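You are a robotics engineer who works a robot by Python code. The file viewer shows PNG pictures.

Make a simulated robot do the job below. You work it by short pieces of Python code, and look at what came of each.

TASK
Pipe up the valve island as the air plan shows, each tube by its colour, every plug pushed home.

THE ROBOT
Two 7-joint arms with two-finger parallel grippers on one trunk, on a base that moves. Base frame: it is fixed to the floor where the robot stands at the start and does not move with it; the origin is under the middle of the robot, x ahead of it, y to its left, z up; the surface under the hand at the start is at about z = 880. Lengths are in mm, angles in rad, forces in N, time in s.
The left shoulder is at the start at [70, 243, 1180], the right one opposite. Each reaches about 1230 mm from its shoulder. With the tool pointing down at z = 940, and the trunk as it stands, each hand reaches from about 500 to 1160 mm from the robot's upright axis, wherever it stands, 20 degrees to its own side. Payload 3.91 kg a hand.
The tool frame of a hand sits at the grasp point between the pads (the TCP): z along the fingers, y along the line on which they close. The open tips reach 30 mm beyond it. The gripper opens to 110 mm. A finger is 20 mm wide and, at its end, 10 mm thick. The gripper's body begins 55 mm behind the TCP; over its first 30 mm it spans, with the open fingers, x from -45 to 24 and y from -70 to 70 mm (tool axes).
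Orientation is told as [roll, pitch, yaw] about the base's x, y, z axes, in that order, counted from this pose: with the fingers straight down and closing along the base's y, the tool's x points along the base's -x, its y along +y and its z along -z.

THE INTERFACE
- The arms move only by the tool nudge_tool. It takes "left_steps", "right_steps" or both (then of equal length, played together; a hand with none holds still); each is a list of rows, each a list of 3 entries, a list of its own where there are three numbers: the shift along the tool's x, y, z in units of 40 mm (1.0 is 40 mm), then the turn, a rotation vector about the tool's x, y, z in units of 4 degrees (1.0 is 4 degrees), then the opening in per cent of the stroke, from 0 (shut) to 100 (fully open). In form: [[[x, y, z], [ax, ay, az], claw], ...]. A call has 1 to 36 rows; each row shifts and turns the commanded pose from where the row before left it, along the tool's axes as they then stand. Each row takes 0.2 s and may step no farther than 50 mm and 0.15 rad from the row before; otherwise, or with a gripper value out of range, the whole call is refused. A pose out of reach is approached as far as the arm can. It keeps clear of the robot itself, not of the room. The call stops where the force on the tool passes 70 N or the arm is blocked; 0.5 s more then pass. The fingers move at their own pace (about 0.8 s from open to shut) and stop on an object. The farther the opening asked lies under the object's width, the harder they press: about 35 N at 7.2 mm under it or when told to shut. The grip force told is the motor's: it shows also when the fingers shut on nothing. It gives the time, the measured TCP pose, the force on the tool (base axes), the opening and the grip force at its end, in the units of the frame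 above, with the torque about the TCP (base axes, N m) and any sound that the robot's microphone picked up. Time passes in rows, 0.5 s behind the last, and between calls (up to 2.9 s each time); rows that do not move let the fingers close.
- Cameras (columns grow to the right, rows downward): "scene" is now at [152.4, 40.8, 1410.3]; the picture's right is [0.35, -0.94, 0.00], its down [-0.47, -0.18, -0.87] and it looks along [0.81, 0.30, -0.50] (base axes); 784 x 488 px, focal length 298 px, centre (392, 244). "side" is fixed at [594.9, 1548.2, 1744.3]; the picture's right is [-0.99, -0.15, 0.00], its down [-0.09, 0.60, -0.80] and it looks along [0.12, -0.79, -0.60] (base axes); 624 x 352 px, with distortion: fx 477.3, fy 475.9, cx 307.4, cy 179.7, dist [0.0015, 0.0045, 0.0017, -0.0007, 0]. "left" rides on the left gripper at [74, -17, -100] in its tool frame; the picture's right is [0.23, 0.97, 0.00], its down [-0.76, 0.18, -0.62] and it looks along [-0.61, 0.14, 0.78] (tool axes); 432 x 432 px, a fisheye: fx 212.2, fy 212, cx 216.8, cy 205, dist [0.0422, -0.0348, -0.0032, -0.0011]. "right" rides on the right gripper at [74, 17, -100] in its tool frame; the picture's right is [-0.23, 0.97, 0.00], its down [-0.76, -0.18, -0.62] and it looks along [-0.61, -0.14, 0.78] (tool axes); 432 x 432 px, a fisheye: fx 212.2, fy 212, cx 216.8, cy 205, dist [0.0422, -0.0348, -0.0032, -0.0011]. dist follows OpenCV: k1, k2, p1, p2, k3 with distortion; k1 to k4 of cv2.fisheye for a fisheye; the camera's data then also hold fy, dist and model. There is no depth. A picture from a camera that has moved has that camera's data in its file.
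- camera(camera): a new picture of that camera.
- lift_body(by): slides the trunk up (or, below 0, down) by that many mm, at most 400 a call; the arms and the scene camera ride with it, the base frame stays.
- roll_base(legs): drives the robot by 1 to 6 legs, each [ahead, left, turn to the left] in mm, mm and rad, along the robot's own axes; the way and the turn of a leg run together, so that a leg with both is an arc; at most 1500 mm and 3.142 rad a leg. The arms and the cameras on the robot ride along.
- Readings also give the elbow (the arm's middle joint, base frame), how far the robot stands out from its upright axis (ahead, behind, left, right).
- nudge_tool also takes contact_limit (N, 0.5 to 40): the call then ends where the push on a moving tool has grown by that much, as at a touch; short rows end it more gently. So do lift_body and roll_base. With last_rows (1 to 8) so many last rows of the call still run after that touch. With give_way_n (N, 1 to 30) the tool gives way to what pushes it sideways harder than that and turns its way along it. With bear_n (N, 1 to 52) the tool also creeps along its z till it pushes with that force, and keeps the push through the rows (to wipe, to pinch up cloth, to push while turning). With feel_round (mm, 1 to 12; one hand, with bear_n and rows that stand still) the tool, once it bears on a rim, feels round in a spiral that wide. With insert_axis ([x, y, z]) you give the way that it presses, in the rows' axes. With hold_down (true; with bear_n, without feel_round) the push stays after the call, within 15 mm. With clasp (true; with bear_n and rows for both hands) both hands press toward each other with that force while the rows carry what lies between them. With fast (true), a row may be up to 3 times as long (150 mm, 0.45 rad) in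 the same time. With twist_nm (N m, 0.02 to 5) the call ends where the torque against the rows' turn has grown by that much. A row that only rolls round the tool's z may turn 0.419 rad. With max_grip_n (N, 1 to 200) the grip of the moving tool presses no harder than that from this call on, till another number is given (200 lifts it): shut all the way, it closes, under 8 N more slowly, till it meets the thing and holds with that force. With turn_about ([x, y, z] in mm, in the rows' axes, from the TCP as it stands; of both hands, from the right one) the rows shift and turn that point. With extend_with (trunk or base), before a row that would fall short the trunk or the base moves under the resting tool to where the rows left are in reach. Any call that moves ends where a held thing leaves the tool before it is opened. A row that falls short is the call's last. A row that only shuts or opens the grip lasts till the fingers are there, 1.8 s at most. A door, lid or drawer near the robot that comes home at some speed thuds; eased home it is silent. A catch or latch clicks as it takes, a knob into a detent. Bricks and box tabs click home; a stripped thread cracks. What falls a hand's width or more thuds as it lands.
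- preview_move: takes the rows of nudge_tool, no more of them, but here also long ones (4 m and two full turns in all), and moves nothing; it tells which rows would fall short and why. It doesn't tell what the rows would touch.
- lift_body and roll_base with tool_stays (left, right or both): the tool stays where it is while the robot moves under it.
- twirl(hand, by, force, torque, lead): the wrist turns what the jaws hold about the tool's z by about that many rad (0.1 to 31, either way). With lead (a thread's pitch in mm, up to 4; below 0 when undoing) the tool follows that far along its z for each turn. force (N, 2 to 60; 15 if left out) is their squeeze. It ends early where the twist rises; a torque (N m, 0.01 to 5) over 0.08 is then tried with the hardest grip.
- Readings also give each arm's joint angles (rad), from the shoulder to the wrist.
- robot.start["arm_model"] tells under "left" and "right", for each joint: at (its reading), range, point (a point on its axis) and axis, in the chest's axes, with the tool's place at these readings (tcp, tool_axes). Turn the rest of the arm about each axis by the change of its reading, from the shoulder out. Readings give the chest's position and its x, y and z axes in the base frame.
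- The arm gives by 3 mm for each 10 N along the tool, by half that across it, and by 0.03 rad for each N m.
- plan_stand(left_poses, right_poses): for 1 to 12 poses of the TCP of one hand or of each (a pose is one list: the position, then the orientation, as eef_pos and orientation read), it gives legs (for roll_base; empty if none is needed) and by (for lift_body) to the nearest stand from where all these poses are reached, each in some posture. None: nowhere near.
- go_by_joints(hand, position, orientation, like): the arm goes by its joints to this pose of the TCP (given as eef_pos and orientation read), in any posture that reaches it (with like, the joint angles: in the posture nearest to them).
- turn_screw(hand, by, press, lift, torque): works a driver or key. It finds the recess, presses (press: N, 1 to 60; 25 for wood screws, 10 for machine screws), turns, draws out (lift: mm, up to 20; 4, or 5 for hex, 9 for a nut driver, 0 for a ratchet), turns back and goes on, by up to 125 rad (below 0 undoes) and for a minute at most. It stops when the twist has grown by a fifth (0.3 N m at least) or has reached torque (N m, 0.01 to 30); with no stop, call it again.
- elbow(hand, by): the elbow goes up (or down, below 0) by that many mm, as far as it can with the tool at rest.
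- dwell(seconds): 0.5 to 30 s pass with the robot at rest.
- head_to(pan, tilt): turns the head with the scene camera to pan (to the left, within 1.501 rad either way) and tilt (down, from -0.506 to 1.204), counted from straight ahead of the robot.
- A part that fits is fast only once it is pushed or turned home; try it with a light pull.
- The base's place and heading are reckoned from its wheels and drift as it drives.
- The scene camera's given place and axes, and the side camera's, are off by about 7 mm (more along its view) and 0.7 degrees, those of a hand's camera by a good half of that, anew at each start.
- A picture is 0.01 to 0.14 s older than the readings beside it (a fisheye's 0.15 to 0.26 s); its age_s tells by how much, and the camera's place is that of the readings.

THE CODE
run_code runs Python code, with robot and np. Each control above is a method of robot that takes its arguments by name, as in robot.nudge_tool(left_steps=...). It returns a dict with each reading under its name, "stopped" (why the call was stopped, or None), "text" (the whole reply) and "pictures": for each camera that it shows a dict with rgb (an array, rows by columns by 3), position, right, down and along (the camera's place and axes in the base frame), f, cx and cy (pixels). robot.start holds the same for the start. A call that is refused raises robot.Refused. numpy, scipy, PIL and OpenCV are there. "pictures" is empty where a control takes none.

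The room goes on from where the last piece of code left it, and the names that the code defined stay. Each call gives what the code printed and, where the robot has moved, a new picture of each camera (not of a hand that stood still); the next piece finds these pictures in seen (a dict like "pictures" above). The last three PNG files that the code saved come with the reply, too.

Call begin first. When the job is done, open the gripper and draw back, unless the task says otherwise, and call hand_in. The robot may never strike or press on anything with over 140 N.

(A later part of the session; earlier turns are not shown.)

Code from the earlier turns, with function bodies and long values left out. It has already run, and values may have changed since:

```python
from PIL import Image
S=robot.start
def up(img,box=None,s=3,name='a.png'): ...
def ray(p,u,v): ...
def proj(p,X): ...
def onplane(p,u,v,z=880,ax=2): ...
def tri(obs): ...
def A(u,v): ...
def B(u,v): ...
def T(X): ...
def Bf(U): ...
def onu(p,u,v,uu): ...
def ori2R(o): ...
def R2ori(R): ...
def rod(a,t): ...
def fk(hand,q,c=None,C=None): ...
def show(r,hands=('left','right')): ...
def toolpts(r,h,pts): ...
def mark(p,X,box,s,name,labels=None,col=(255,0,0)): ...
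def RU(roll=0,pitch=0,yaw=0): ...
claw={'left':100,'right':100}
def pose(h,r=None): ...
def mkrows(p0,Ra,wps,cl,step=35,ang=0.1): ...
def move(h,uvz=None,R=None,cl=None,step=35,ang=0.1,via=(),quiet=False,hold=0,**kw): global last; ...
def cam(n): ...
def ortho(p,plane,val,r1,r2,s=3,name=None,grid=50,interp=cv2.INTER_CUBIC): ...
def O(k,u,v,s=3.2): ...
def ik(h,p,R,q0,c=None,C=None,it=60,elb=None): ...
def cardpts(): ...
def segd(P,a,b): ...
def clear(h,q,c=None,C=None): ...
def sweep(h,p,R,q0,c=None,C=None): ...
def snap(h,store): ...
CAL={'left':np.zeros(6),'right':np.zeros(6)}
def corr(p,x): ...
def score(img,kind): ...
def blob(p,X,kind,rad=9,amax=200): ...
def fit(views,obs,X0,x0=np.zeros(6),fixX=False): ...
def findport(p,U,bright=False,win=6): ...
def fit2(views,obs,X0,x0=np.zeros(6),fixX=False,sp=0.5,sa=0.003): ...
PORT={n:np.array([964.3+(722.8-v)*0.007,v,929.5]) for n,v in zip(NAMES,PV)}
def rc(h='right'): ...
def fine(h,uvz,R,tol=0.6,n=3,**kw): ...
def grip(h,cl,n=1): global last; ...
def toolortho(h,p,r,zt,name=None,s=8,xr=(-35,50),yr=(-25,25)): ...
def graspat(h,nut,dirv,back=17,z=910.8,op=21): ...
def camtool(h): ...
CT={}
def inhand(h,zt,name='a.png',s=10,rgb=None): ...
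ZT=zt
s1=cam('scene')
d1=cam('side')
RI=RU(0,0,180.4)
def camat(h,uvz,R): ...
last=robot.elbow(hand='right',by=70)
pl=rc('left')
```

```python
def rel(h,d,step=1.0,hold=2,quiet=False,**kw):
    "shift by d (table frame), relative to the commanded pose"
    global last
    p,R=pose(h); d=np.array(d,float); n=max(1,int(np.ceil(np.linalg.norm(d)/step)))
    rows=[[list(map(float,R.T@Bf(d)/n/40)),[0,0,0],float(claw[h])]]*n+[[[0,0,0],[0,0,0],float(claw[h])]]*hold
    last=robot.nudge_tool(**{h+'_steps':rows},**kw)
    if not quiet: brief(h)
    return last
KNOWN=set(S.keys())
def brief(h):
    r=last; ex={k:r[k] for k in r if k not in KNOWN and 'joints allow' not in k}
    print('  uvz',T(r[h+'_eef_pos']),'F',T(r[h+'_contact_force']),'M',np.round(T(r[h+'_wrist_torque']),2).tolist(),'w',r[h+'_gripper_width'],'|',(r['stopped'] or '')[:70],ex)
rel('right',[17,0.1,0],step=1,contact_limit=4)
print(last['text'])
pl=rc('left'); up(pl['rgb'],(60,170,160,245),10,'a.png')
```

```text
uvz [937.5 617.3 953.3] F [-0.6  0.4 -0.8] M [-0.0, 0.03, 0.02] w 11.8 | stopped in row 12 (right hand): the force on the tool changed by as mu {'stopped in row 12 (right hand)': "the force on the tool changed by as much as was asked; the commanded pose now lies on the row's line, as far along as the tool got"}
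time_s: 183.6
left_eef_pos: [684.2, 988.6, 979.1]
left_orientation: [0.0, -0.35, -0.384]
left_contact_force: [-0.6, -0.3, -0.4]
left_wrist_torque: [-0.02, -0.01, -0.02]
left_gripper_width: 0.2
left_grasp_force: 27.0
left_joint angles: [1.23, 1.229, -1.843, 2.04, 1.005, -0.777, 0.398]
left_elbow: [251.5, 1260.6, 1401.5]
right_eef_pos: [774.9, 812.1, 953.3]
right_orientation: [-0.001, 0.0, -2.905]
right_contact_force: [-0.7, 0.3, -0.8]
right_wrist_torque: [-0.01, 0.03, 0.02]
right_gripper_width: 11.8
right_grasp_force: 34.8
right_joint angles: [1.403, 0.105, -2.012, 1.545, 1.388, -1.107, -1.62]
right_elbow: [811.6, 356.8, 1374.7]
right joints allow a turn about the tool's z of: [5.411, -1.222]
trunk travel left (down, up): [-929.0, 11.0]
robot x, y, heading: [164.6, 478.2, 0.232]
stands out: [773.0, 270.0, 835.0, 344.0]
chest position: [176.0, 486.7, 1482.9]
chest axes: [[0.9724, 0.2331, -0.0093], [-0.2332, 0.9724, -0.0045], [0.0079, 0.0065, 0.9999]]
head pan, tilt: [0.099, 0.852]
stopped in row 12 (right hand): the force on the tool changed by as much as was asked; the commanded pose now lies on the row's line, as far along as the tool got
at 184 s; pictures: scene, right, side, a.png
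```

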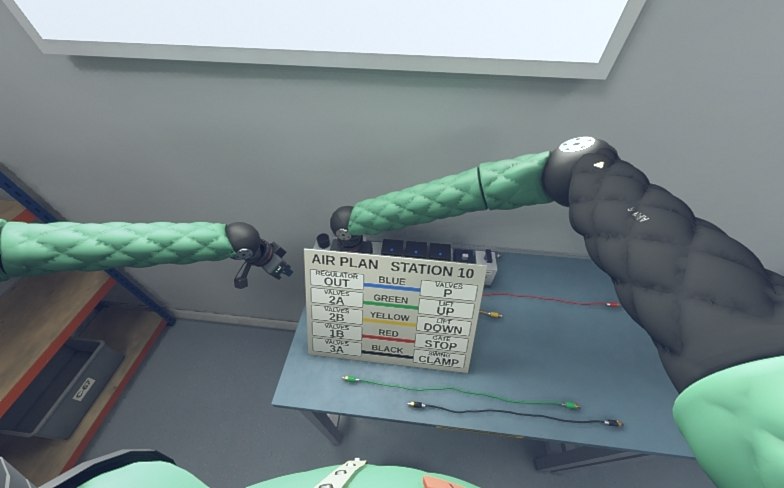

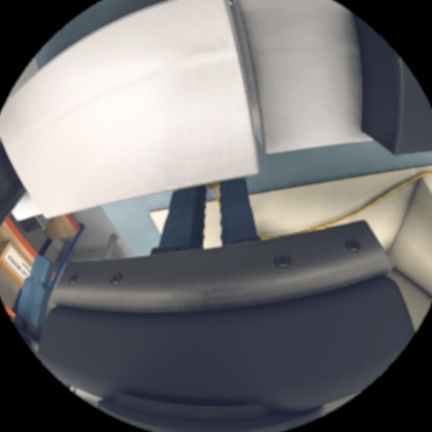

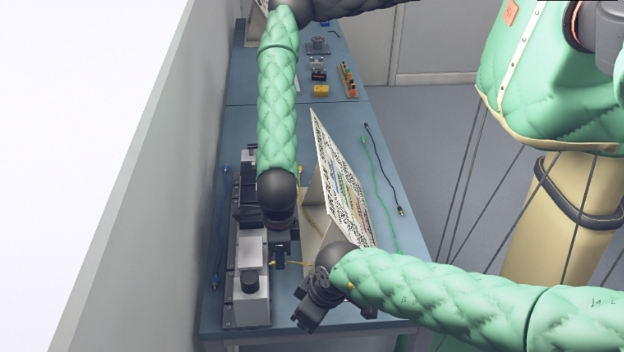

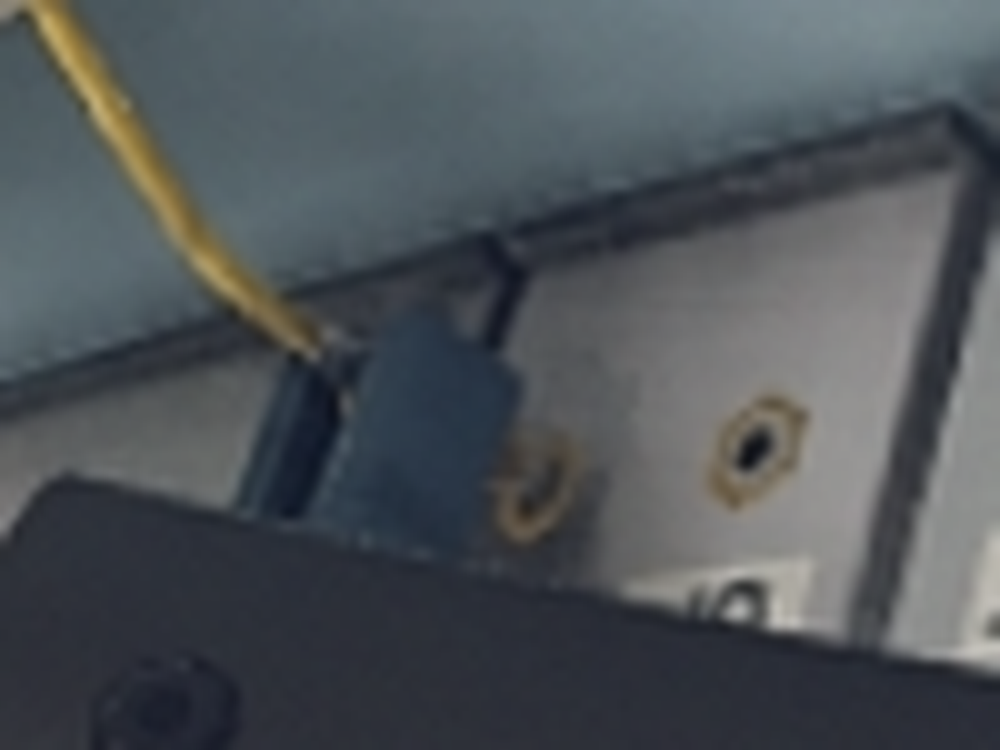

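```python
for i in range(3):
    rel('right',[1,0,0],hold=4)
    if T(last['right_contact_force'])[0]<-10: break
```

```text
uvz [938.  617.4 953.4] F [-3.1  0.7 -1.4] M [-0.02, 0.06, 0.0] w 11.8 |  {'left_mean force': [-0.26, -0.12, 0.16], 'right_mean force': [-1.98, -0.11, -1.16]}
  uvz [937.5 616.5 955. ] F [-2.8 -0.6 -3.4] M [-0.01, 0.14, -0.02] w 11.8 |  {'left_mean force': [0.04, -0.2, -0.06], 'right_mean force': [-2.73, -0.44, -2.86]}
  uvz [939.  617.2 953.3] F [-2.9 -0.7 -3.5] M [-0.01, 0.2, -0.02] w 11.8 |  {'left_mean force': [-0.18, -0.1, 0.18], 'right_mean force': [-3.93, -1.05, -3.31]}
at 187 s; pictures: scene, side
```

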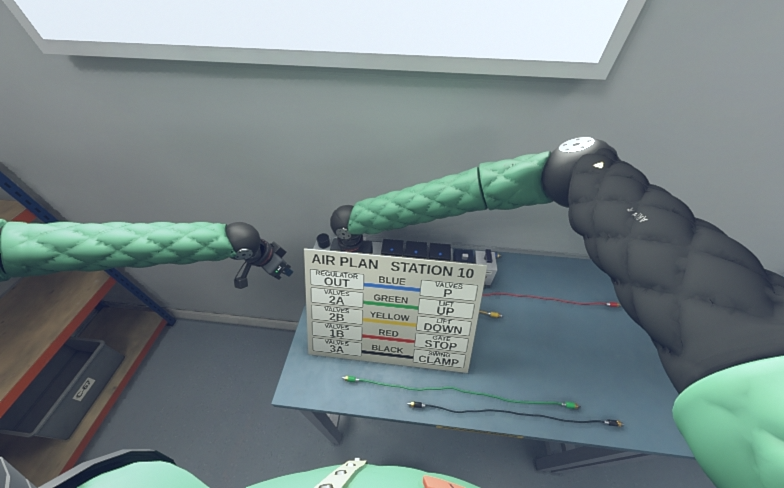

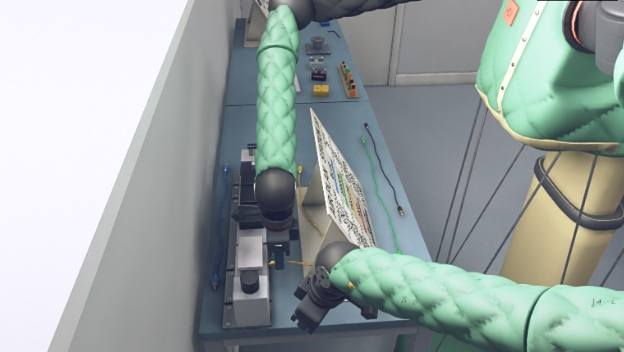

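```python
def mf(h='right'):
    return T(last.get(h+'_mean force',last[h+'_contact_force']))
rel('right',[0,0,-1.3],hold=4); print(mf())
for i in range(6):
    f=mf(); d=np.array([1.5,np.clip(0.2*f[1],-0.6,0.6),np.clip(0.3*f[2],-0.8,0.8)])
    rel('right',d,hold=4); print(d,mf())
    if mf()[0]<-10: break
pl=rc('left'); up(pl['rgb'],(60,170,160,245),10,'a.png')
```

```text
uvz [939.  617.2 953.1] F [-3.6 -0.2 -1.2] M [-0.02, 0.12, 0.01] w 11.8 |  {'left_mean force': [-0.32, -0.06, -0.13], 'right_mean force': [-3.43, -0.93, -1.28]}
[-3.6 -0.1 -1.3]
  uvz [939.8 618.4 953.5] F [-6.3 -1.7  2.1] M [-0.05, 0.1, -0.03] w 11.8 |  {'left_mean force': [-0.32, -0.42, -0.06], 'right_mean force': [-6.08, -3.12, 2.33]}
[ 1.5 -0.  -0.4] [-6.6 -1.7  2.3]
  uvz [940.3 618.4 953.6] F [-7.8 -2.7  0.5] M [-0.03, 0.2, -0.02] w 11.8 |  {'left_mean force': [0.25, 0.04, -0.07], 'right_mean force': [-7.26, -3.88, 0.22]}
[ 1.5 -0.3  0.7] [-7.9 -2.2  0.2]
  uvz [942.  617.7 953.5] F [-10.2   0.6   0.1] M [-0.03, 0.22, 0.0] w 11.8 |  {'left_mean force': [-0.19, 0.19, 0.11], 'right_mean force': [-9.42, -2.39, -0.25]}
[ 1.5 -0.4  0.1] [-9.7 -0.2 -0.2]
  uvz [942.3 617.7 953.6] F [-11.   -0.2  -0.6] M [0.03, 0.27, 0.06] w 11.8 |  {'left_mean force': [-0.19, -0.09, -0.08], 'right_mean force': [-10.78, -2.34, -0.2]}
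[ 1.5 -0.  -0.1] [-11.    0.1  -0.2]
at 194 s; pictures: scene, side, a.png
```

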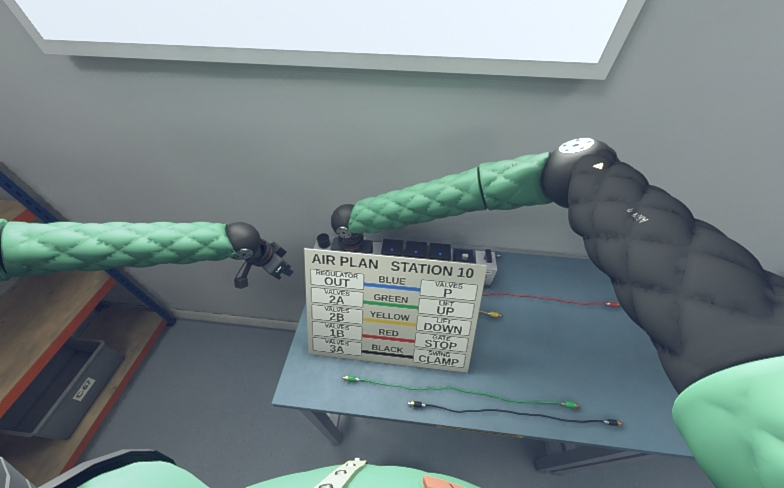

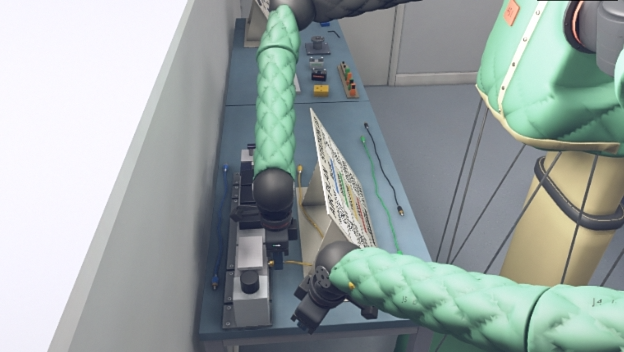

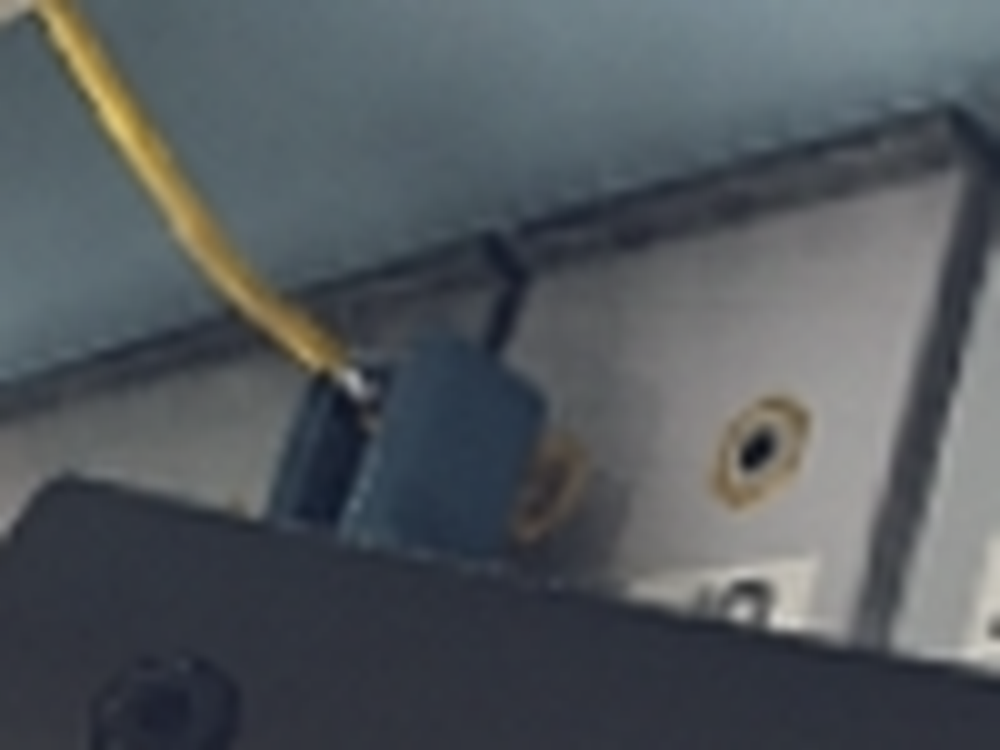

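```python
for i in range(10):
    f=mf(); d=np.array([1.5,np.clip(0.15*f[1],-0.5,0.5),np.clip(0.25*f[2],-0.6,0.6)])
    rel('right',d,hold=4); print(d,mf(), [l for l in last['text'].split('\n') if 'sound' in l or 'click' in l or 'hear' in l])
    if mf()[0]<-28 or 'click' in last['text']: break
pl=rc('left'); up(pl['rgb'],(60,170,160,245),10,'a.png')
```

```text
uvz [943.8 617.2 953.3] F [-8.8  1.  -0.6] M [0.01, 0.2, 0.0] w 11.8 |  {'left_mean force': [-0.34, 0.11, 0.2], 'right_mean force': [-8.66, -1.45, -0.69], 'heard': 'snap'}
[ 1.5  0.  -0. ] [-8.8  0.5 -0.7] ['heard: snap']
  uvz [945.2 617.7 953.1] F [-11.9  -0.   -0.6] M [0.01, 0.26, 0.02] w 11.8 |  {'left_mean force': [0.17, 0.15, 0.12], 'right_mean force': [-11.36, -1.97, -0.29]}
[ 1.5  0.1 -0.2] [-11.5   0.6  -0.3] []
  uvz [945.2 617.8 953.1] F [-17.   -1.2   1.1] M [-0.02, 0.33, -0.02] w 11.8 |  {'left_mean force': [0.22, 0.06, -0.15], 'right_mean force': [-15.38, -3.78, 0.43]}
[ 1.5  0.1 -0.1] [-15.8  -0.2   0.4] []
  uvz [945.3 617.8 953.1] F [-20.   -1.7   3. ] M [-0.03, 0.3, -0.03] w 11.8 |  {'left_mean force': [0.38, -0.27, 0.11], 'right_mean force': [-18.35, -6.03, 3.58]}
[ 1.5 -0.   0.1] [-19.2  -1.8   3.6] []
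  uvz [945.5 617.8 953.2] F [-23.5   1.3   0.8] M [0.02, 0.49, -0.04] w 11.8 |  {'left_mean force': [0.01, -0.21, -0.32], 'right_mean force': [-23.08, -5.71, 1.16]}
[ 1.5 -0.3  0.6] [-23.8  -0.4   1.2] []
  uvz [945.2 617.8 952.1] F [-25.9  -0.1   1.1] M [-0.02, 0.56, -0.01] w 11.8 |  {'left_mean force': [-0.16, -0.13, -0.06], 'right_mean force': [-24.89, -6.34, 0.32]}
[ 1.5 -0.1  0.3] [-25.7  -0.6   0.3] []
  uvz [945.3 617.7 952.1] F [-26.2   2.6  -1.6] M [0.03, 0.6, 0.03] w 11.8 |  {'left_mean force': [0.24, 0.17, 0.28], 'right_mean force': [-25.61, -4.38, -1.36]}
[ 1.5 -0.1  0.1] [-25.9   1.5  -1.4] []
  uvz [947.  616.1 952.6] F [-26.5  -1.8  -2.2] M [-0.03, 0.6, -0.03] w 11.8 |  {'left_mean force': [-0.31, -0.31, -0.22], 'right_mean force': [-26.67, -7.25, -1.4]}
[ 1.5  0.2 -0.3] [-27.6  -1.1  -1.4] []
  uvz [948.7 616.5 954.2] F [-29.4  -1.4  -0.4] M [-0.05, 0.7, -0.05] w 11.8 |  {'left_mean force': [-0.07, -0.12, 0.02], 'right_mean force': [-28.1, -8.3, -0.69]}
[ 1.5 -0.2 -0.3] [-29.2  -1.8  -0.7] []
at 205 s; pictures: scene, right, side, a.png
```

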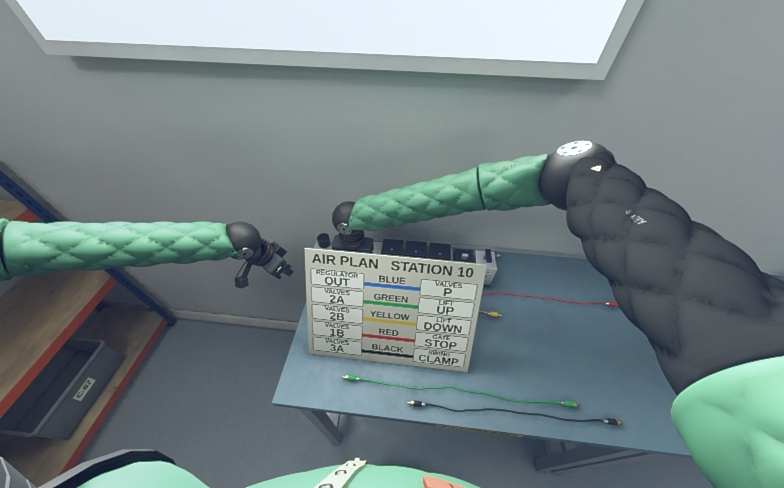

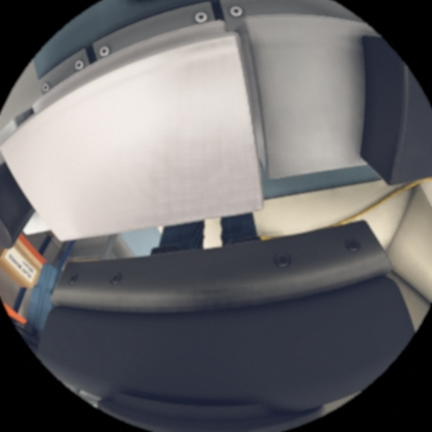

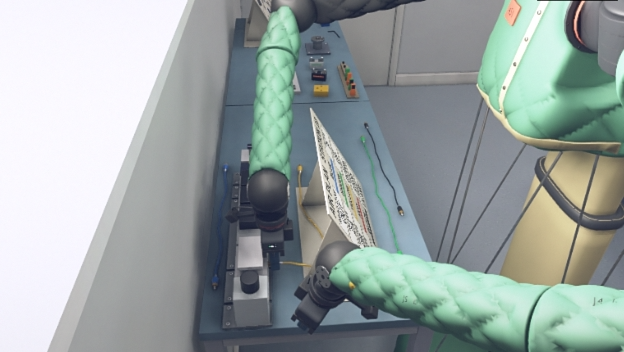

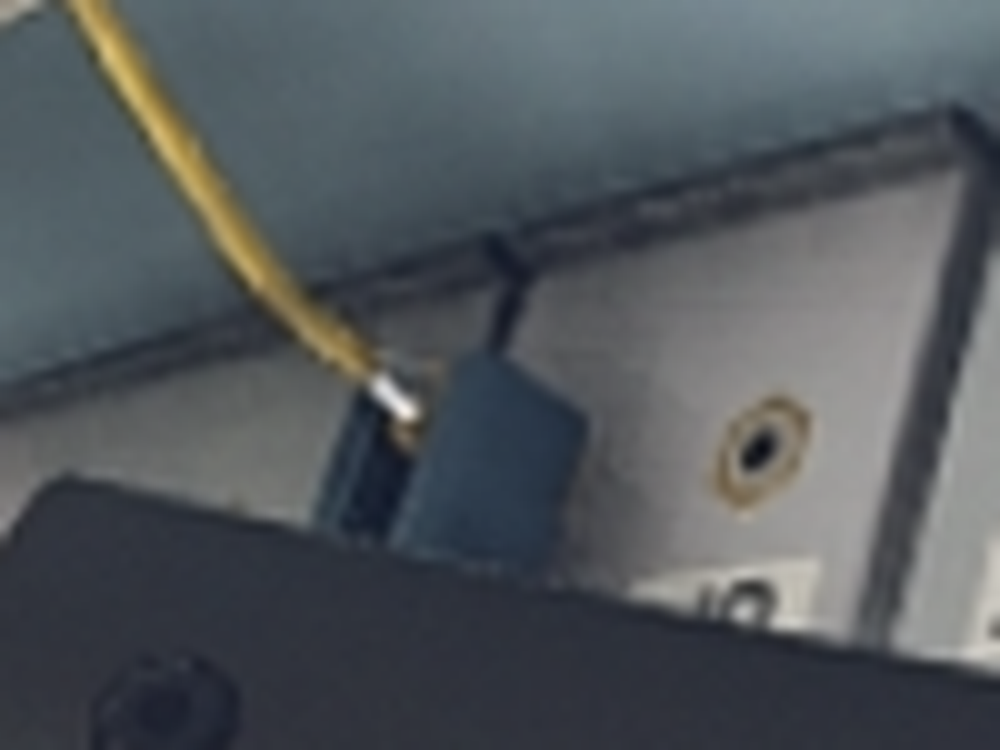

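```python
def relax(h='right',target=0.0,n=8):
    for i in range(n):
        f=mf(h)
        if abs(f[0]-target)<1.3 and abs(f[1])<2 and abs(f[2])<2: break
        d=np.array([np.clip(0.33*(f[0]-target),-5,5),np.clip(0.15*f[1],-0.8,0.8),np.clip(0.25*f[2],-0.8,0.8)])
        rel(h,d,step=1.5,hold=4)
relax(); print('pull'); relax(target=5,n=3); print('back'); relax()
grip('right',22,4)
move('right',T(last['right_eef_pos'])+[-4,0,60],RI,step=10,contact_limit=6)
pl=rc('left'); up(pl['rgb'],(60,170,160,245),10,'a.png')
```

```text
uvz [948.5 616.3 954. ] F [-17.    2.   -2.4] M [0.04, 0.52, -0.02] w 11.8 |  {'left_mean force': [0.08, -0.22, 0.11], 'right_mean force': [-17.26, -2.59, -2.22]}
  uvz [948.2 616.4 953.8] F [-7.3  1.9 -0.5] M [0.1, 0.24, 0.04] w 11.8 |  {'left_mean force': [0.11, 0.01, -0.04], 'right_mean force': [-7.23, 0.42, -0.88]}
  uvz [948.3 617.8 951.9] F [ 2.   1.  -1.1] M [0.01, -0.0, 0.07] w 11.8 |  {'left_mean force': [0.07, -0.15, -0.24], 'right_mean force': [1.07, 1.85, -1.48]}
  uvz [948.3 617.9 951.9] F [-0.4  0.2  0.9] M [0.0, 0.01, 0.02] w 11.8 |  {'left_mean force': [-0.12, 0.2, 0.05], 'right_mean force': [-0.86, 0.71, 1.42]}
pull
  uvz [948.2 617.9 951.8] F [ 5.3  1.9 -1.6] M [0.03, -0.11, 0.04] w 11.8 |  {'left_mean force': [0.0, 0.29, 0.17], 'right_mean force': [4.51, 3.03, -1.72]}
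back
  uvz [948.2 617.9 951.9] F [ 2.5  1.6 -0.6] M [0.07, -0.05, 0.03] w 11.8 |  {'left_mean force': [-0.18, 0.0, -0.12], 'right_mean force': [2.33, 2.22, -1.32]}
  uvz [948.3 617.9 951.9] F [-1.2 -0.2 -1. ] M [0.01, 0.07, 0.01] w 11.8 |  {'left_mean force': [-0.08, 0.06, 0.03], 'right_mean force': [-0.75, 0.46, -0.76]}
t 216.1 stopped: None
  right uvz [950.4 617.8 952. ] ori(deg,table) [   0.     0.  -179.4] F [-0.4 -0.2  0.8] w 24.4 gf 0.0 elb [ 871.6  167.5 1372.2] q [1.395, 0.103, -2.0, 1.515, 1.395, -1.115, -1.651]
t 218.9 stopped: None
  right uvz [ 943.6  618.6 1013.5] ori(deg,table) [   0.    -0.1 -179.4] F [-0.4  0.4  0.5] w 24.4 gf 0.0 elb [ 875.4  159.7 1410.9] q [1.459, 0.129, -1.963, 1.593, 1.433, -1.164, -1.625]
at 219 s; pictures: scene, right, side, a.png
```

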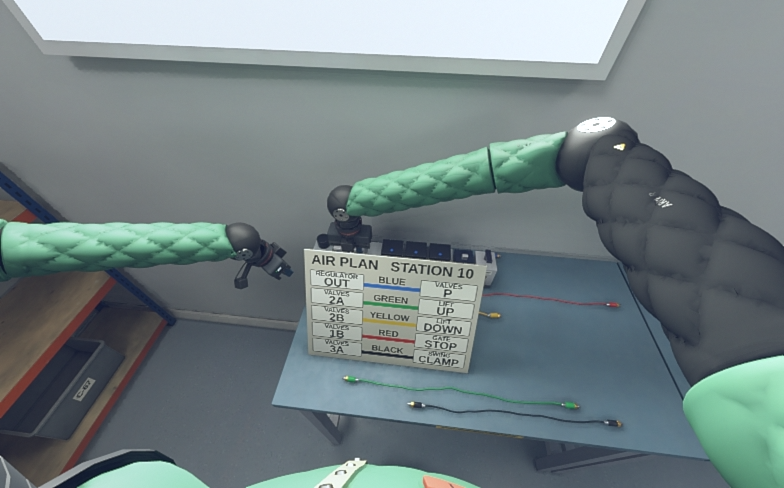

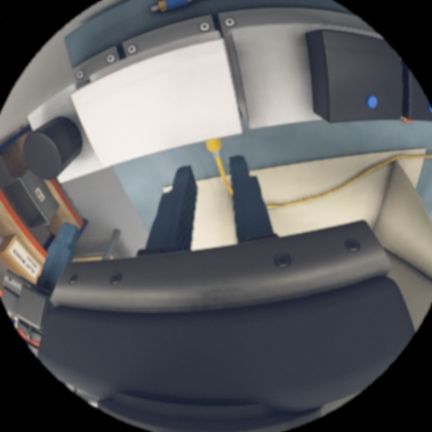

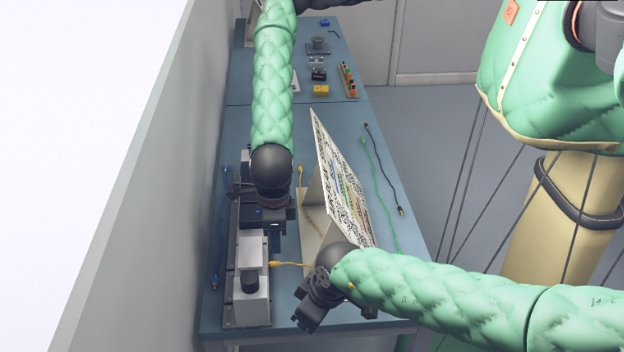

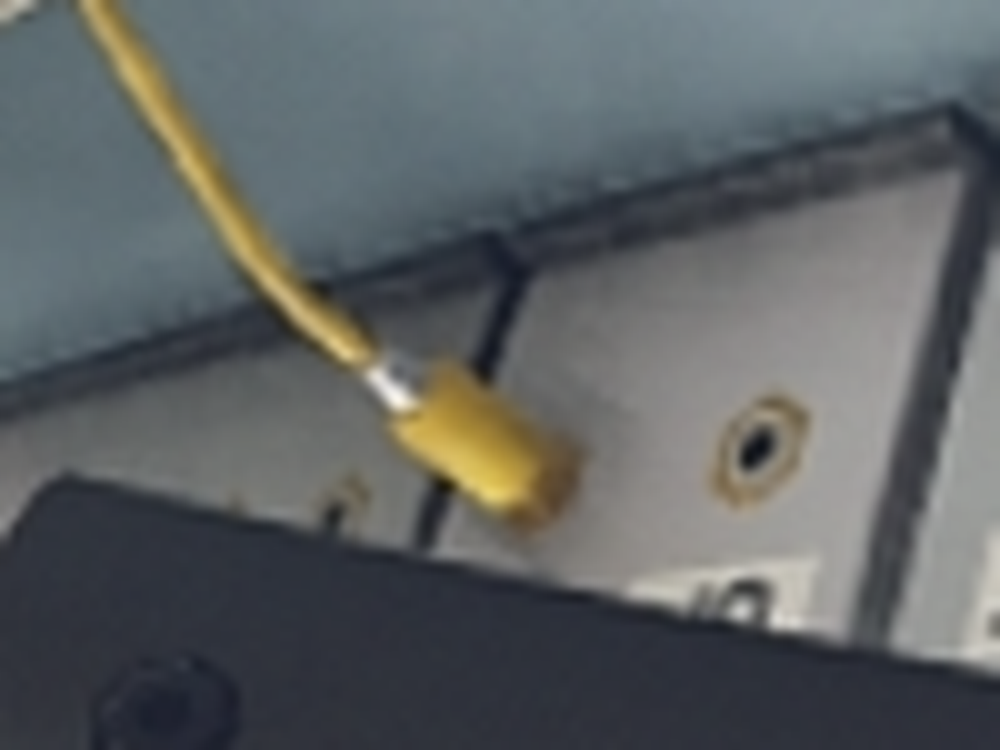

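```python
move('right',[955,630,1075],RI,quiet=True)
move('right',[972,670,1060],RU(0,0,90),cl=60,ang=0.14); print(clear('right',last['right_joint angles']))
p=rc(); a=ortho(p,'z',929.5,(570,670),(890,990),7,grid=10)
move('right',[950,400,1120],RU(0,0,90),quiet=True)
move('right',[895,170,1050],RU(0,0,90),cl=40); print(clear('right',last['right_joint angles']))
p=rc(); b=ortho(p,'z',886.3,(120,260),(840,940),7,grid=10)
Image.fromarray(np.hstack([a,b])).save('a.png')
```

```text
t 222.7 stopped: None
  right uvz [ 971.4  669.8 1061.5] ori(deg,table) [-0.3 -0.1 90.1] F [-0.1 -0.3 -0.2] w 66.2 gf 0.1 elb [ 876.5  196.4 1417.3] q [1.47, 0.061, -1.871, 1.496, 1.475, -1.253, -0.094]
(np.float64(120.8907665671833), array([ 888.1,  201.5, 1410.9]))
t 228.3 stopped: None
  right uvz [ 896.6  169.  1051.5] ori(deg,table) [ 0.2 -0.1 90.3] F [-0.7 -0.  -0.2] w 44.3 gf 0.2 elb [ 682.8 -229.4 1466.4] q [1.571, 0.956, -2.07, 2.068, 1.311, -1.131, -0.396]
(np.float64(103.85960920477677), array([ 691. , -230.2, 1462.9]))
at 228 s; pictures: scene, right, side, a.png
```

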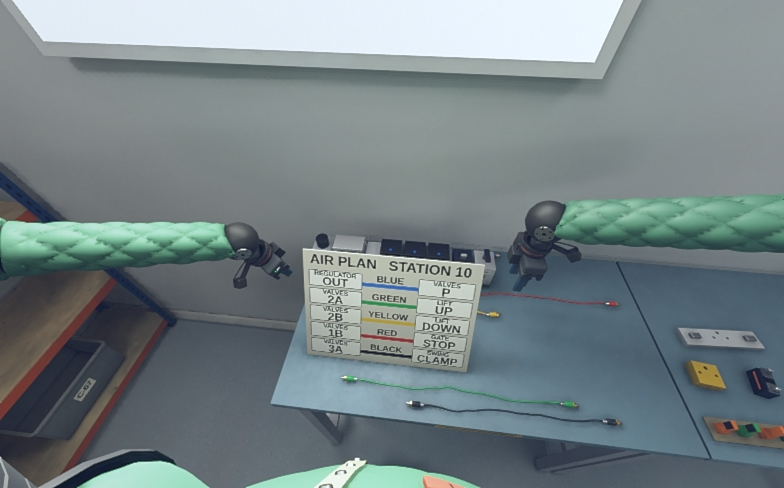

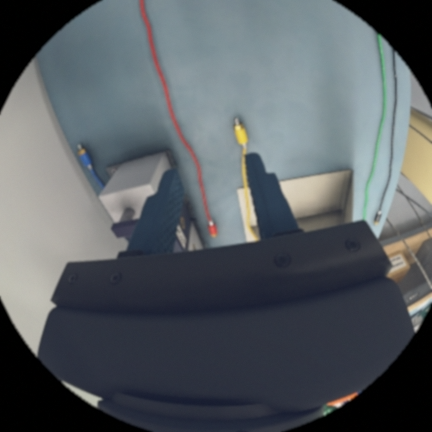

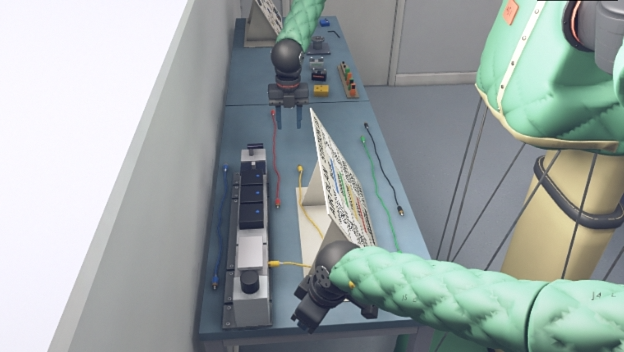

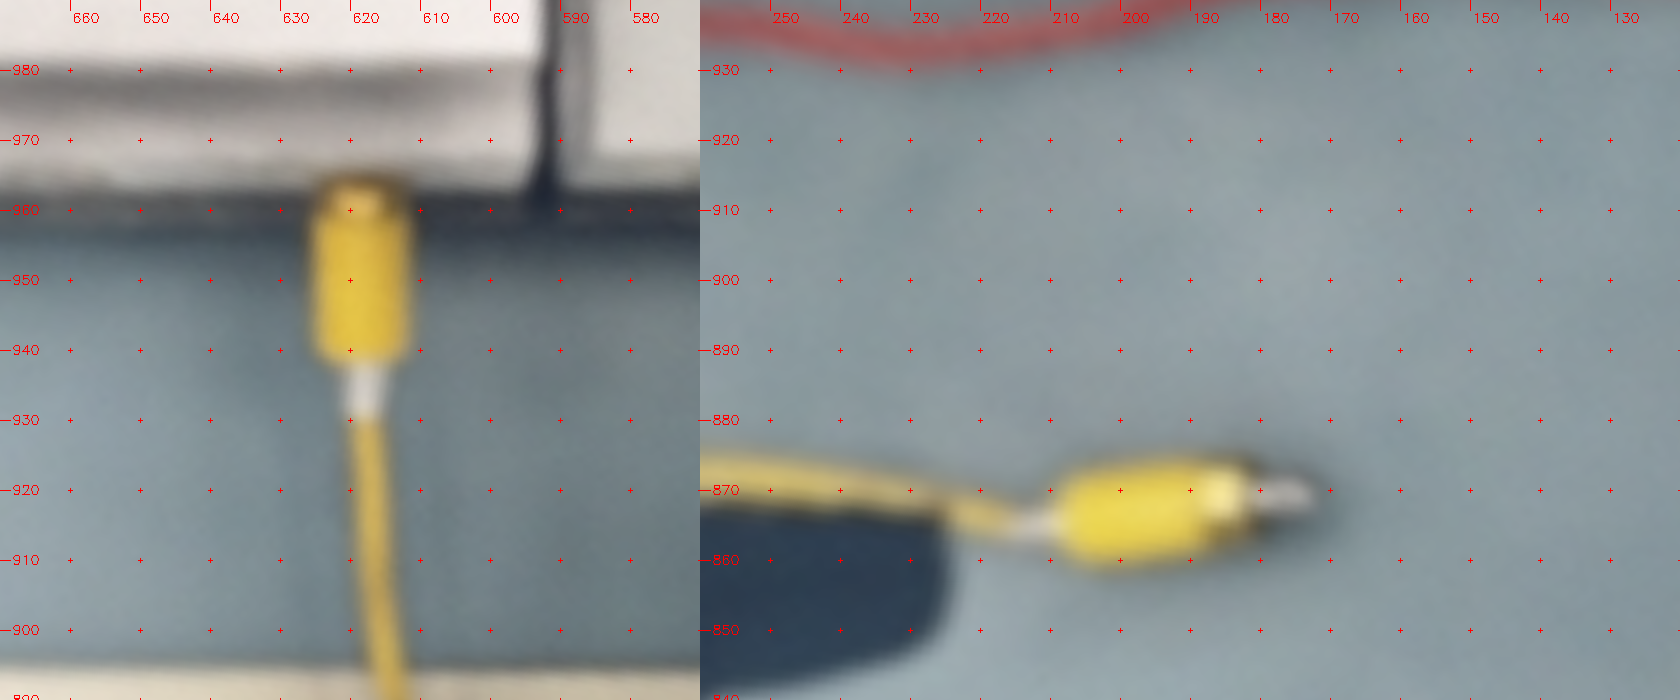

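```python
def graspat(h,nut,dirv,back=17,z=910.5,op=22):
    d=np.array(dirv,float); d/=np.linalg.norm(d); c=np.array(nut)-back*d
    yaw=np.degrees(np.arctan2(-d[1],-d[0])); R=RU(0,0,yaw)
    move(h,[c[0],c[1],940],R,cl=op,quiet=True,hold=2,ang=0.14,step=20)
    fine(h,[c[0],c[1],928],R,tol=1.2,n=2)
    move(h,[c[0],c[1],z],R,step=3,contact_limit=4)
    z0=T(last[h+'_eef_pos'])[2]
    if z0>z+1.8: print('stopped high'); return None
    grip(h,0,2)
    return (z0+T(last[h+'_eef_pos'])[2])/2-886.3
ZT=graspat('right',(868.7,182),(0.11,-1)); print(ZT)
if ZT:
    im1=inhand('right',ZT)
    c=T(last['right_eef_pos']); move('right',c+[25,0,80],step=15)
    im2=inhand('right',ZT); Image.fromarray(np.vstack([im1,im2])).save('a.png')
```

```text
t 231.8 stopped: None
  right uvz [867.2 200.  928.8] ori(deg,table) [-0.1 -0.2 96.4] F [-0.1  0.3 -0.2] w 24.2 gf 0.0 elb [ 711.5 -196.  1397.4] q [1.391, 0.852, -2.11, 1.984, 1.131, -1.016, -0.382]
t 234.0 stopped: None
  right uvz [868.3 198.6 911.6] ori(deg,table) [ 0.5 -0.2 96.6] F [-0.3 -0.7 -0.4] w 24.2 gf 0.1 elb [ 719.5 -190.3 1390. ] q [1.374, 0.834, -2.124, 1.951, 1.131, -0.993, -0.387]
t 235.0 stopped: None
  right uvz [867.7 198.1 911.5] ori(deg,table) [ 0.6 -0.2 96.5] F [-0.9 -0.6  0.9] w 11.5 gf 34.9 elb [ 717.3 -190.1 1391.8] q [1.374, 0.834, -2.124, 1.951, 1.131, -0.995, -0.387]
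25.25
t 237.4 stopped: None
  right uvz [890.  199.6 991.9] ori(deg,table) [ 0.6 -0.2 96.5] F [ 0.5 -0.1 -0.9] w 11.5 gf 35.1 elb [ 710.7 -203.7 1435.1] q [1.484, 0.874, -2.086, 2.014, 1.243, -1.079, -0.436]
at 237 s; pictures: scene, right, side, a.png
```

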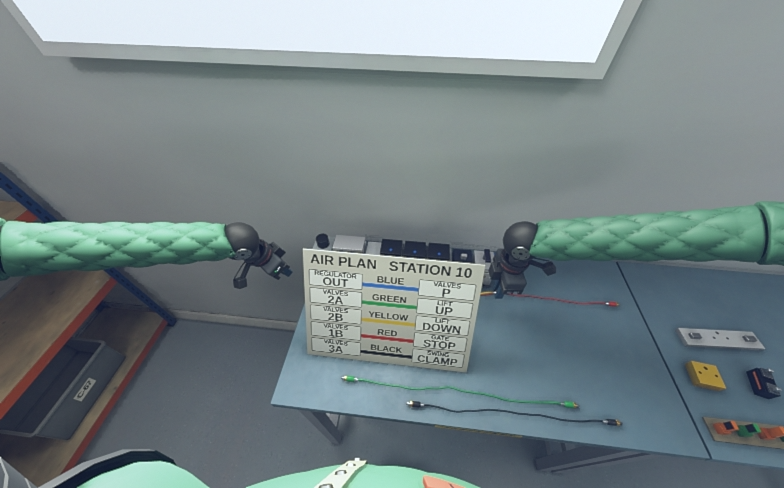

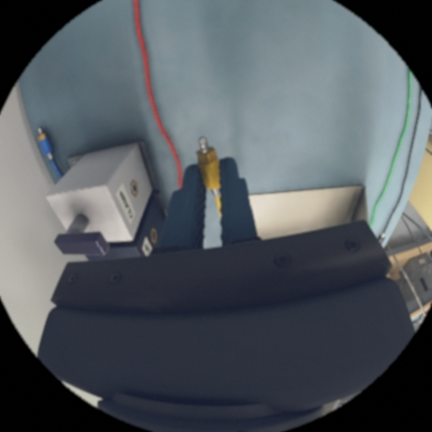

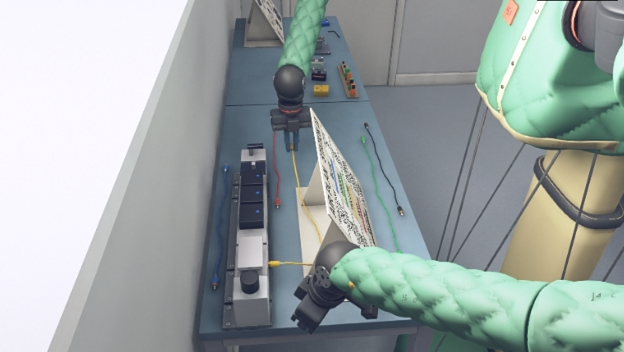

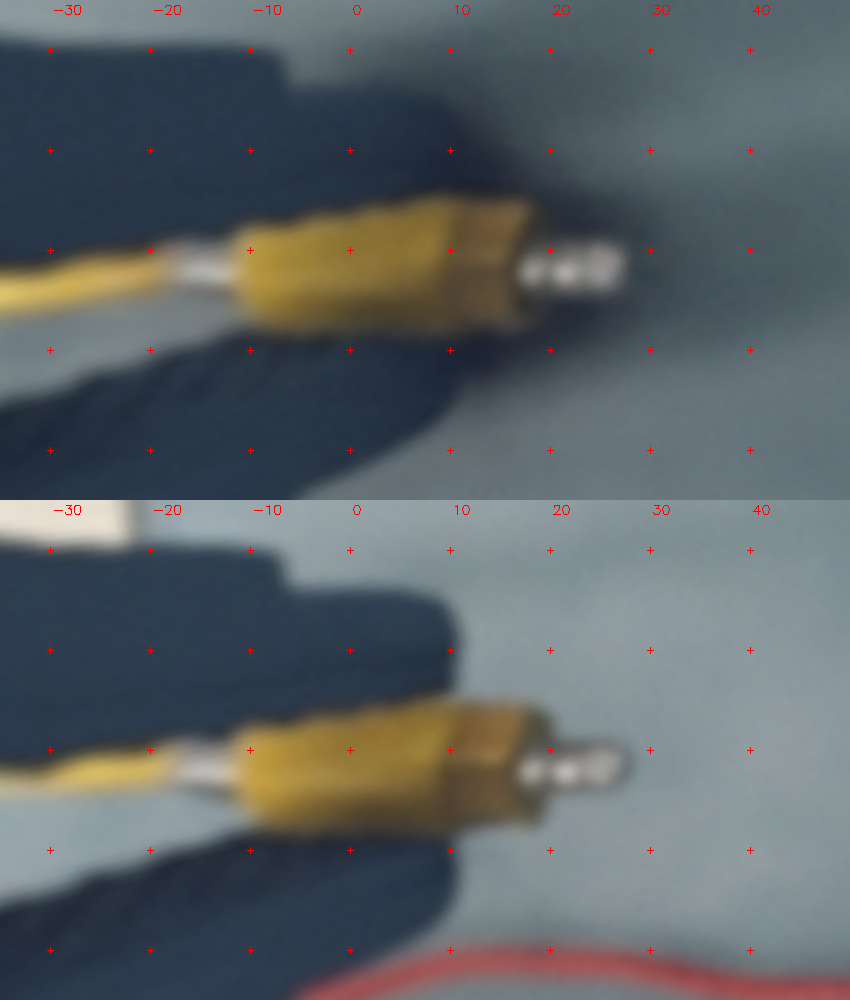

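```python
PZ=928.5
def heard(): return last.get('heard')
def brief(h):
    r=last
    print('  uvz',T(r[h+'_eef_pos']),'F',mf(h),'w',r[h+'_gripper_width'],'STOP' if r['stopped'] else '',('HEARD '+str(heard())) if heard() else '')
def approach(name,zt,tip=28,h='right',zhi=1040):
    P=PORT[name]; u0=P[0]-tip-9
    move(h,[u0,P[1],zhi],RI,step=20,quiet=True); c=clear(h,last[h+'_joint angles']); print('clear',c)
    move(h,[u0,P[1],PZ+zt],RI,step=10,contact_limit=6); print('clear',clear(h,last[h+'_joint angles']))
    if last['stopped']: return False
    fine(h,[u0+3,P[1],PZ+zt],RI,tol=1.0,n=2); return True
def insert(name,tip=28,h='right'):
    P=PORT[name]; face=P[0]-tip; snapped=False
    rel(h,[11,0.08,0],step=1,contact_limit=3.5,hold=4); snapped|=heard()=='snap'
    for i in range(22):
        f=mf(h); u=T(last[h+'_eef_pos'])[0]
        if snapped and f[0]<-17: break
        if not snapped and (f[0]<-18 or (f[0]<-11.5 and u<face+2)): print('blocked at depth',u-face); return False
        lat=np.hypot(f[1],f[2]); adv=1.5 if lat<2.5 else 0.5
        rel(h,[adv,np.clip(0.2*f[1],-0.7,0.7),np.clip(0.3*f[2],-0.9,0.9)],step=1.5,hold=4)
        snapped|=heard()=='snap'
    print('snapped',snapped,'depth',T(last[h+'_eef_pos'])[0]-face)
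    return snapped
def release(h='right',up_=70,op=22):
    relax(h); u0=T(last[h+'_eef_pos'])[0]; print('pull'); relax(h,target=5,n=3); f=mf(h); u1=T(last[h+'_eef_pos'])[0]; print('back'); relax(h)
    if f[0]<3.3: print('DID NOT HOLD'); return False
    grip(h,op,4)
    move(h,T(last[h+'_eef_pos'])+[-2,0,up_],RI,step=10,contact_limit=6); return True
move('right',[920,200,1050],RU(0,0,120),step=20,quiet=True)
move('right',[925,300,1050],RI,step=20,quiet=True)
ok=approach('2B',ZT)
inhand('right',ZT,'b.png')
if ok: ok=insert('2B')
if ok: release()
pl=rc('left'); up(pl['rgb'],(20,160,160,260),8,'a.png')
```

```text
clear (np.float64(75.44740677475455), array([ 849.8,  -18.8, 1463.7]))
t 247.0 stopped: None
  right uvz [927.9 419.4 953.3] ori(deg,table) [  -0.1   -0.1 -179.5] F [ 0.3  0.9 -0.7] w 11.5 gf 35.2 elb [ 840.1   -1.7 1409.5] q [1.478, 0.428, -2.107, 1.805, 1.319, -1.037, -1.67]
clear (np.float64(39.28221479923698), array([ 852.6,   -0.4, 1407.6]))
t 248.1 stopped: None
  right uvz [931.9 416.6 955.3] ori(deg,table) [   0.     0.2 -179.6] F [-0.1 -0.2  0.3] w 11.5 gf 35.0 elb [ 841.7   -6.5 1410.8] q [1.478, 0.433, -2.105, 1.803, 1.314, -1.035, -1.674]
  uvz [937.7 416.8 953.8] F [-1.1  0.9 -1. ] w 11.5 STOP 
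  uvz [938.2 417.2 953.7] F [-2.7  0.6 -1.2] w 11.5  
  uvz [939.3 419.4 953.5] F [-2.9  1.8 -1. ] w 11.5  
  uvz [939.5 418.3 953. ] F [-4.9  2.2  0.9] w 11.5  
  uvz [940.  418.9 952.5] F [-7.6 -0.1 -0.2] w 11.5  
  uvz [940.5 418.8 952.5] F [-8.6  0.7  2. ] w 11.5  
  uvz [942.1 418.7 952.9] F [-11.6   1.5   0.2] w 11.5  
  uvz [945.9 419.2 952. ] F [-8.8  1.6 -0.5] w 11.5  HEARD snap
  uvz [946.1 419.9 953.4] F [-9.7  2.  -0.3] w 11.5  
  uvz [946.2 420.  953.4] F [-15.1  -2.3   0.9] w 11.5  
  uvz [946.3 419.9 953.5] F [-18.2  -0.4   1.1] w 11.5  
snapped True depth 7.844136162099517
  uvz [946.  420.  953.3] F [-3.8  0.5 -3. ] w 11.5  
  uvz [946.  420.  953.2] F [-0.9  0.9 -2. ] w 11.5  
  uvz [946.  420.  953.2] F [-0.8  0.9 -2.4] w 11.5  
  uvz [945.8 420.1 953.1] F [ 1.9 -1.7  0.5] w 11.5  
  uvz [945.9 420.  953.1] F [-1.1 -0.4  1.3] w 11.5  
pull
  uvz [945.8 419.9 953. ] F [4.5 1.3 0.2] w 11.5  
back
  uvz [945.8 420.1 953.1] F [ 3.  -0.9 -1.6] w 11.5  
  uvz [945.8 420.1 953.1] F [-0.8 -2.6  1.5] w 11.5  
  uvz [945.9 420.  953.1] F [-1.1 -0.6  1. ] w 11.5  
t 275.5 stopped: None
  right uvz [946.4 418.4 951.9] ori(deg,table) [   0.1    0.2 -179.5] F [-0.5  0.5  1. ] w 24.7 gf 0.0 elb [ 845.2   -1.6 1406.5] q [1.47, 0.424, -2.093, 1.765, 1.332, -1.04, -1.707]
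t 278.7 stopped: None
  right uvz [ 945.7  418.8 1023.2] ori(deg,table) [   0.1    0.2 -179.5] F [-0.3  0.3 -1. ] w 24.7 gf 0.0 elb [ 839.8  -18.6 1449.6] q [1.553, 0.459, -2.054, 1.847, 1.395, -1.101, -1.705]
at 279 s; pictures: scene, right, side, b.png, a.png
```

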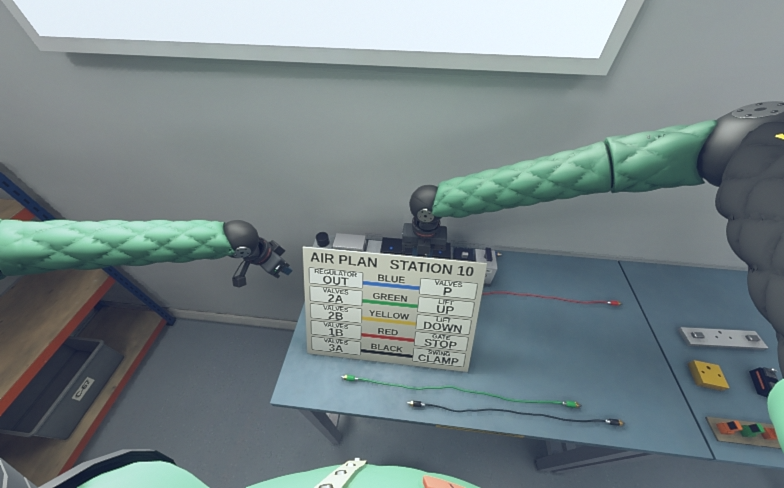

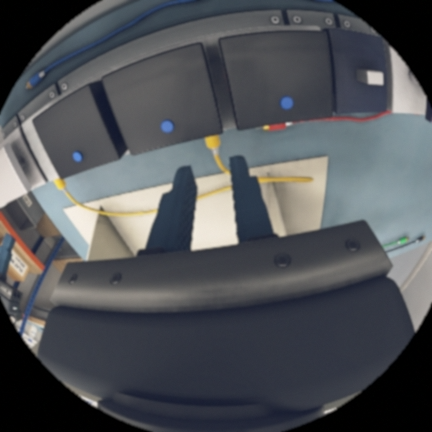

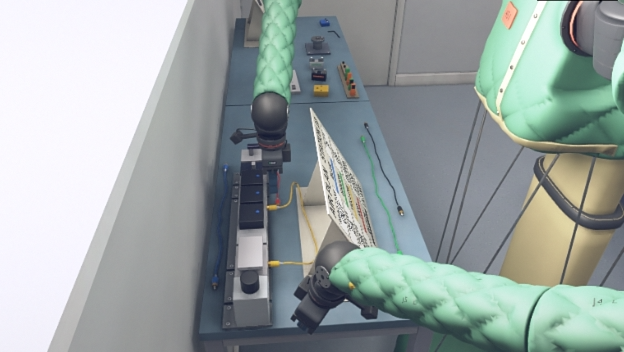

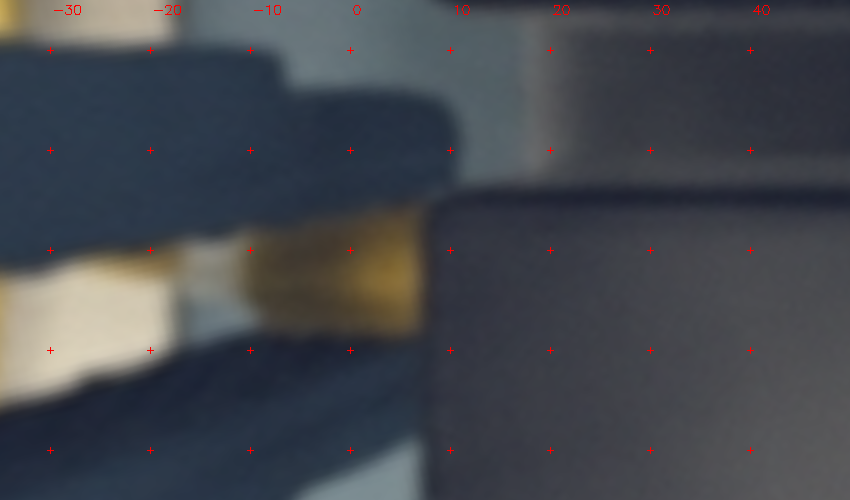

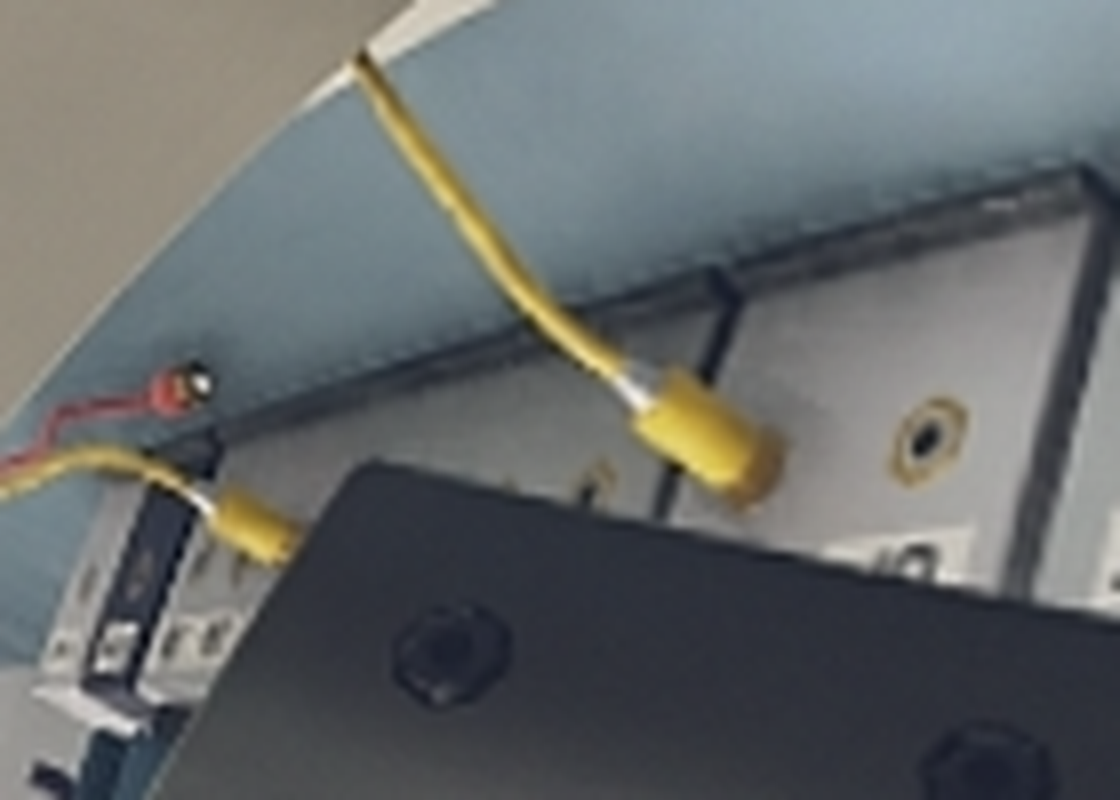

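```python
move('right',[945,400,1100],RI,quiet=True)
move('right',[950,380,1110],RU(0,0,90),cl=50,ang=0.14,quiet=True)
p=rc(); up(p['rgb'],(80,0,380,260),3.5,'b.png')
move('right',[940,-150,1100],RU(0,0,90),quiet=True)
move('right',[940,-160,950],RU(0,0,90),cl=40)
p=rc(); ortho(p,'z',886.3,(-230,-110),(900,980),8,'a.png',grid=10)
```

```text
t 289.4 stopped: None
  right uvz [ 940.3 -162.2  950.4] ori(deg,table) [ 0.1 -0.1 90.3] F [-0.  -0.1 -0.4] w 43.5 gf 0.0 elb [ 558.2 -307.4 1440.8] q [1.484, 1.218, -2.124, 1.639, 1.48, -0.932, -1.108]
at 289 s; pictures: scene, right, side, b.png, a.png
```

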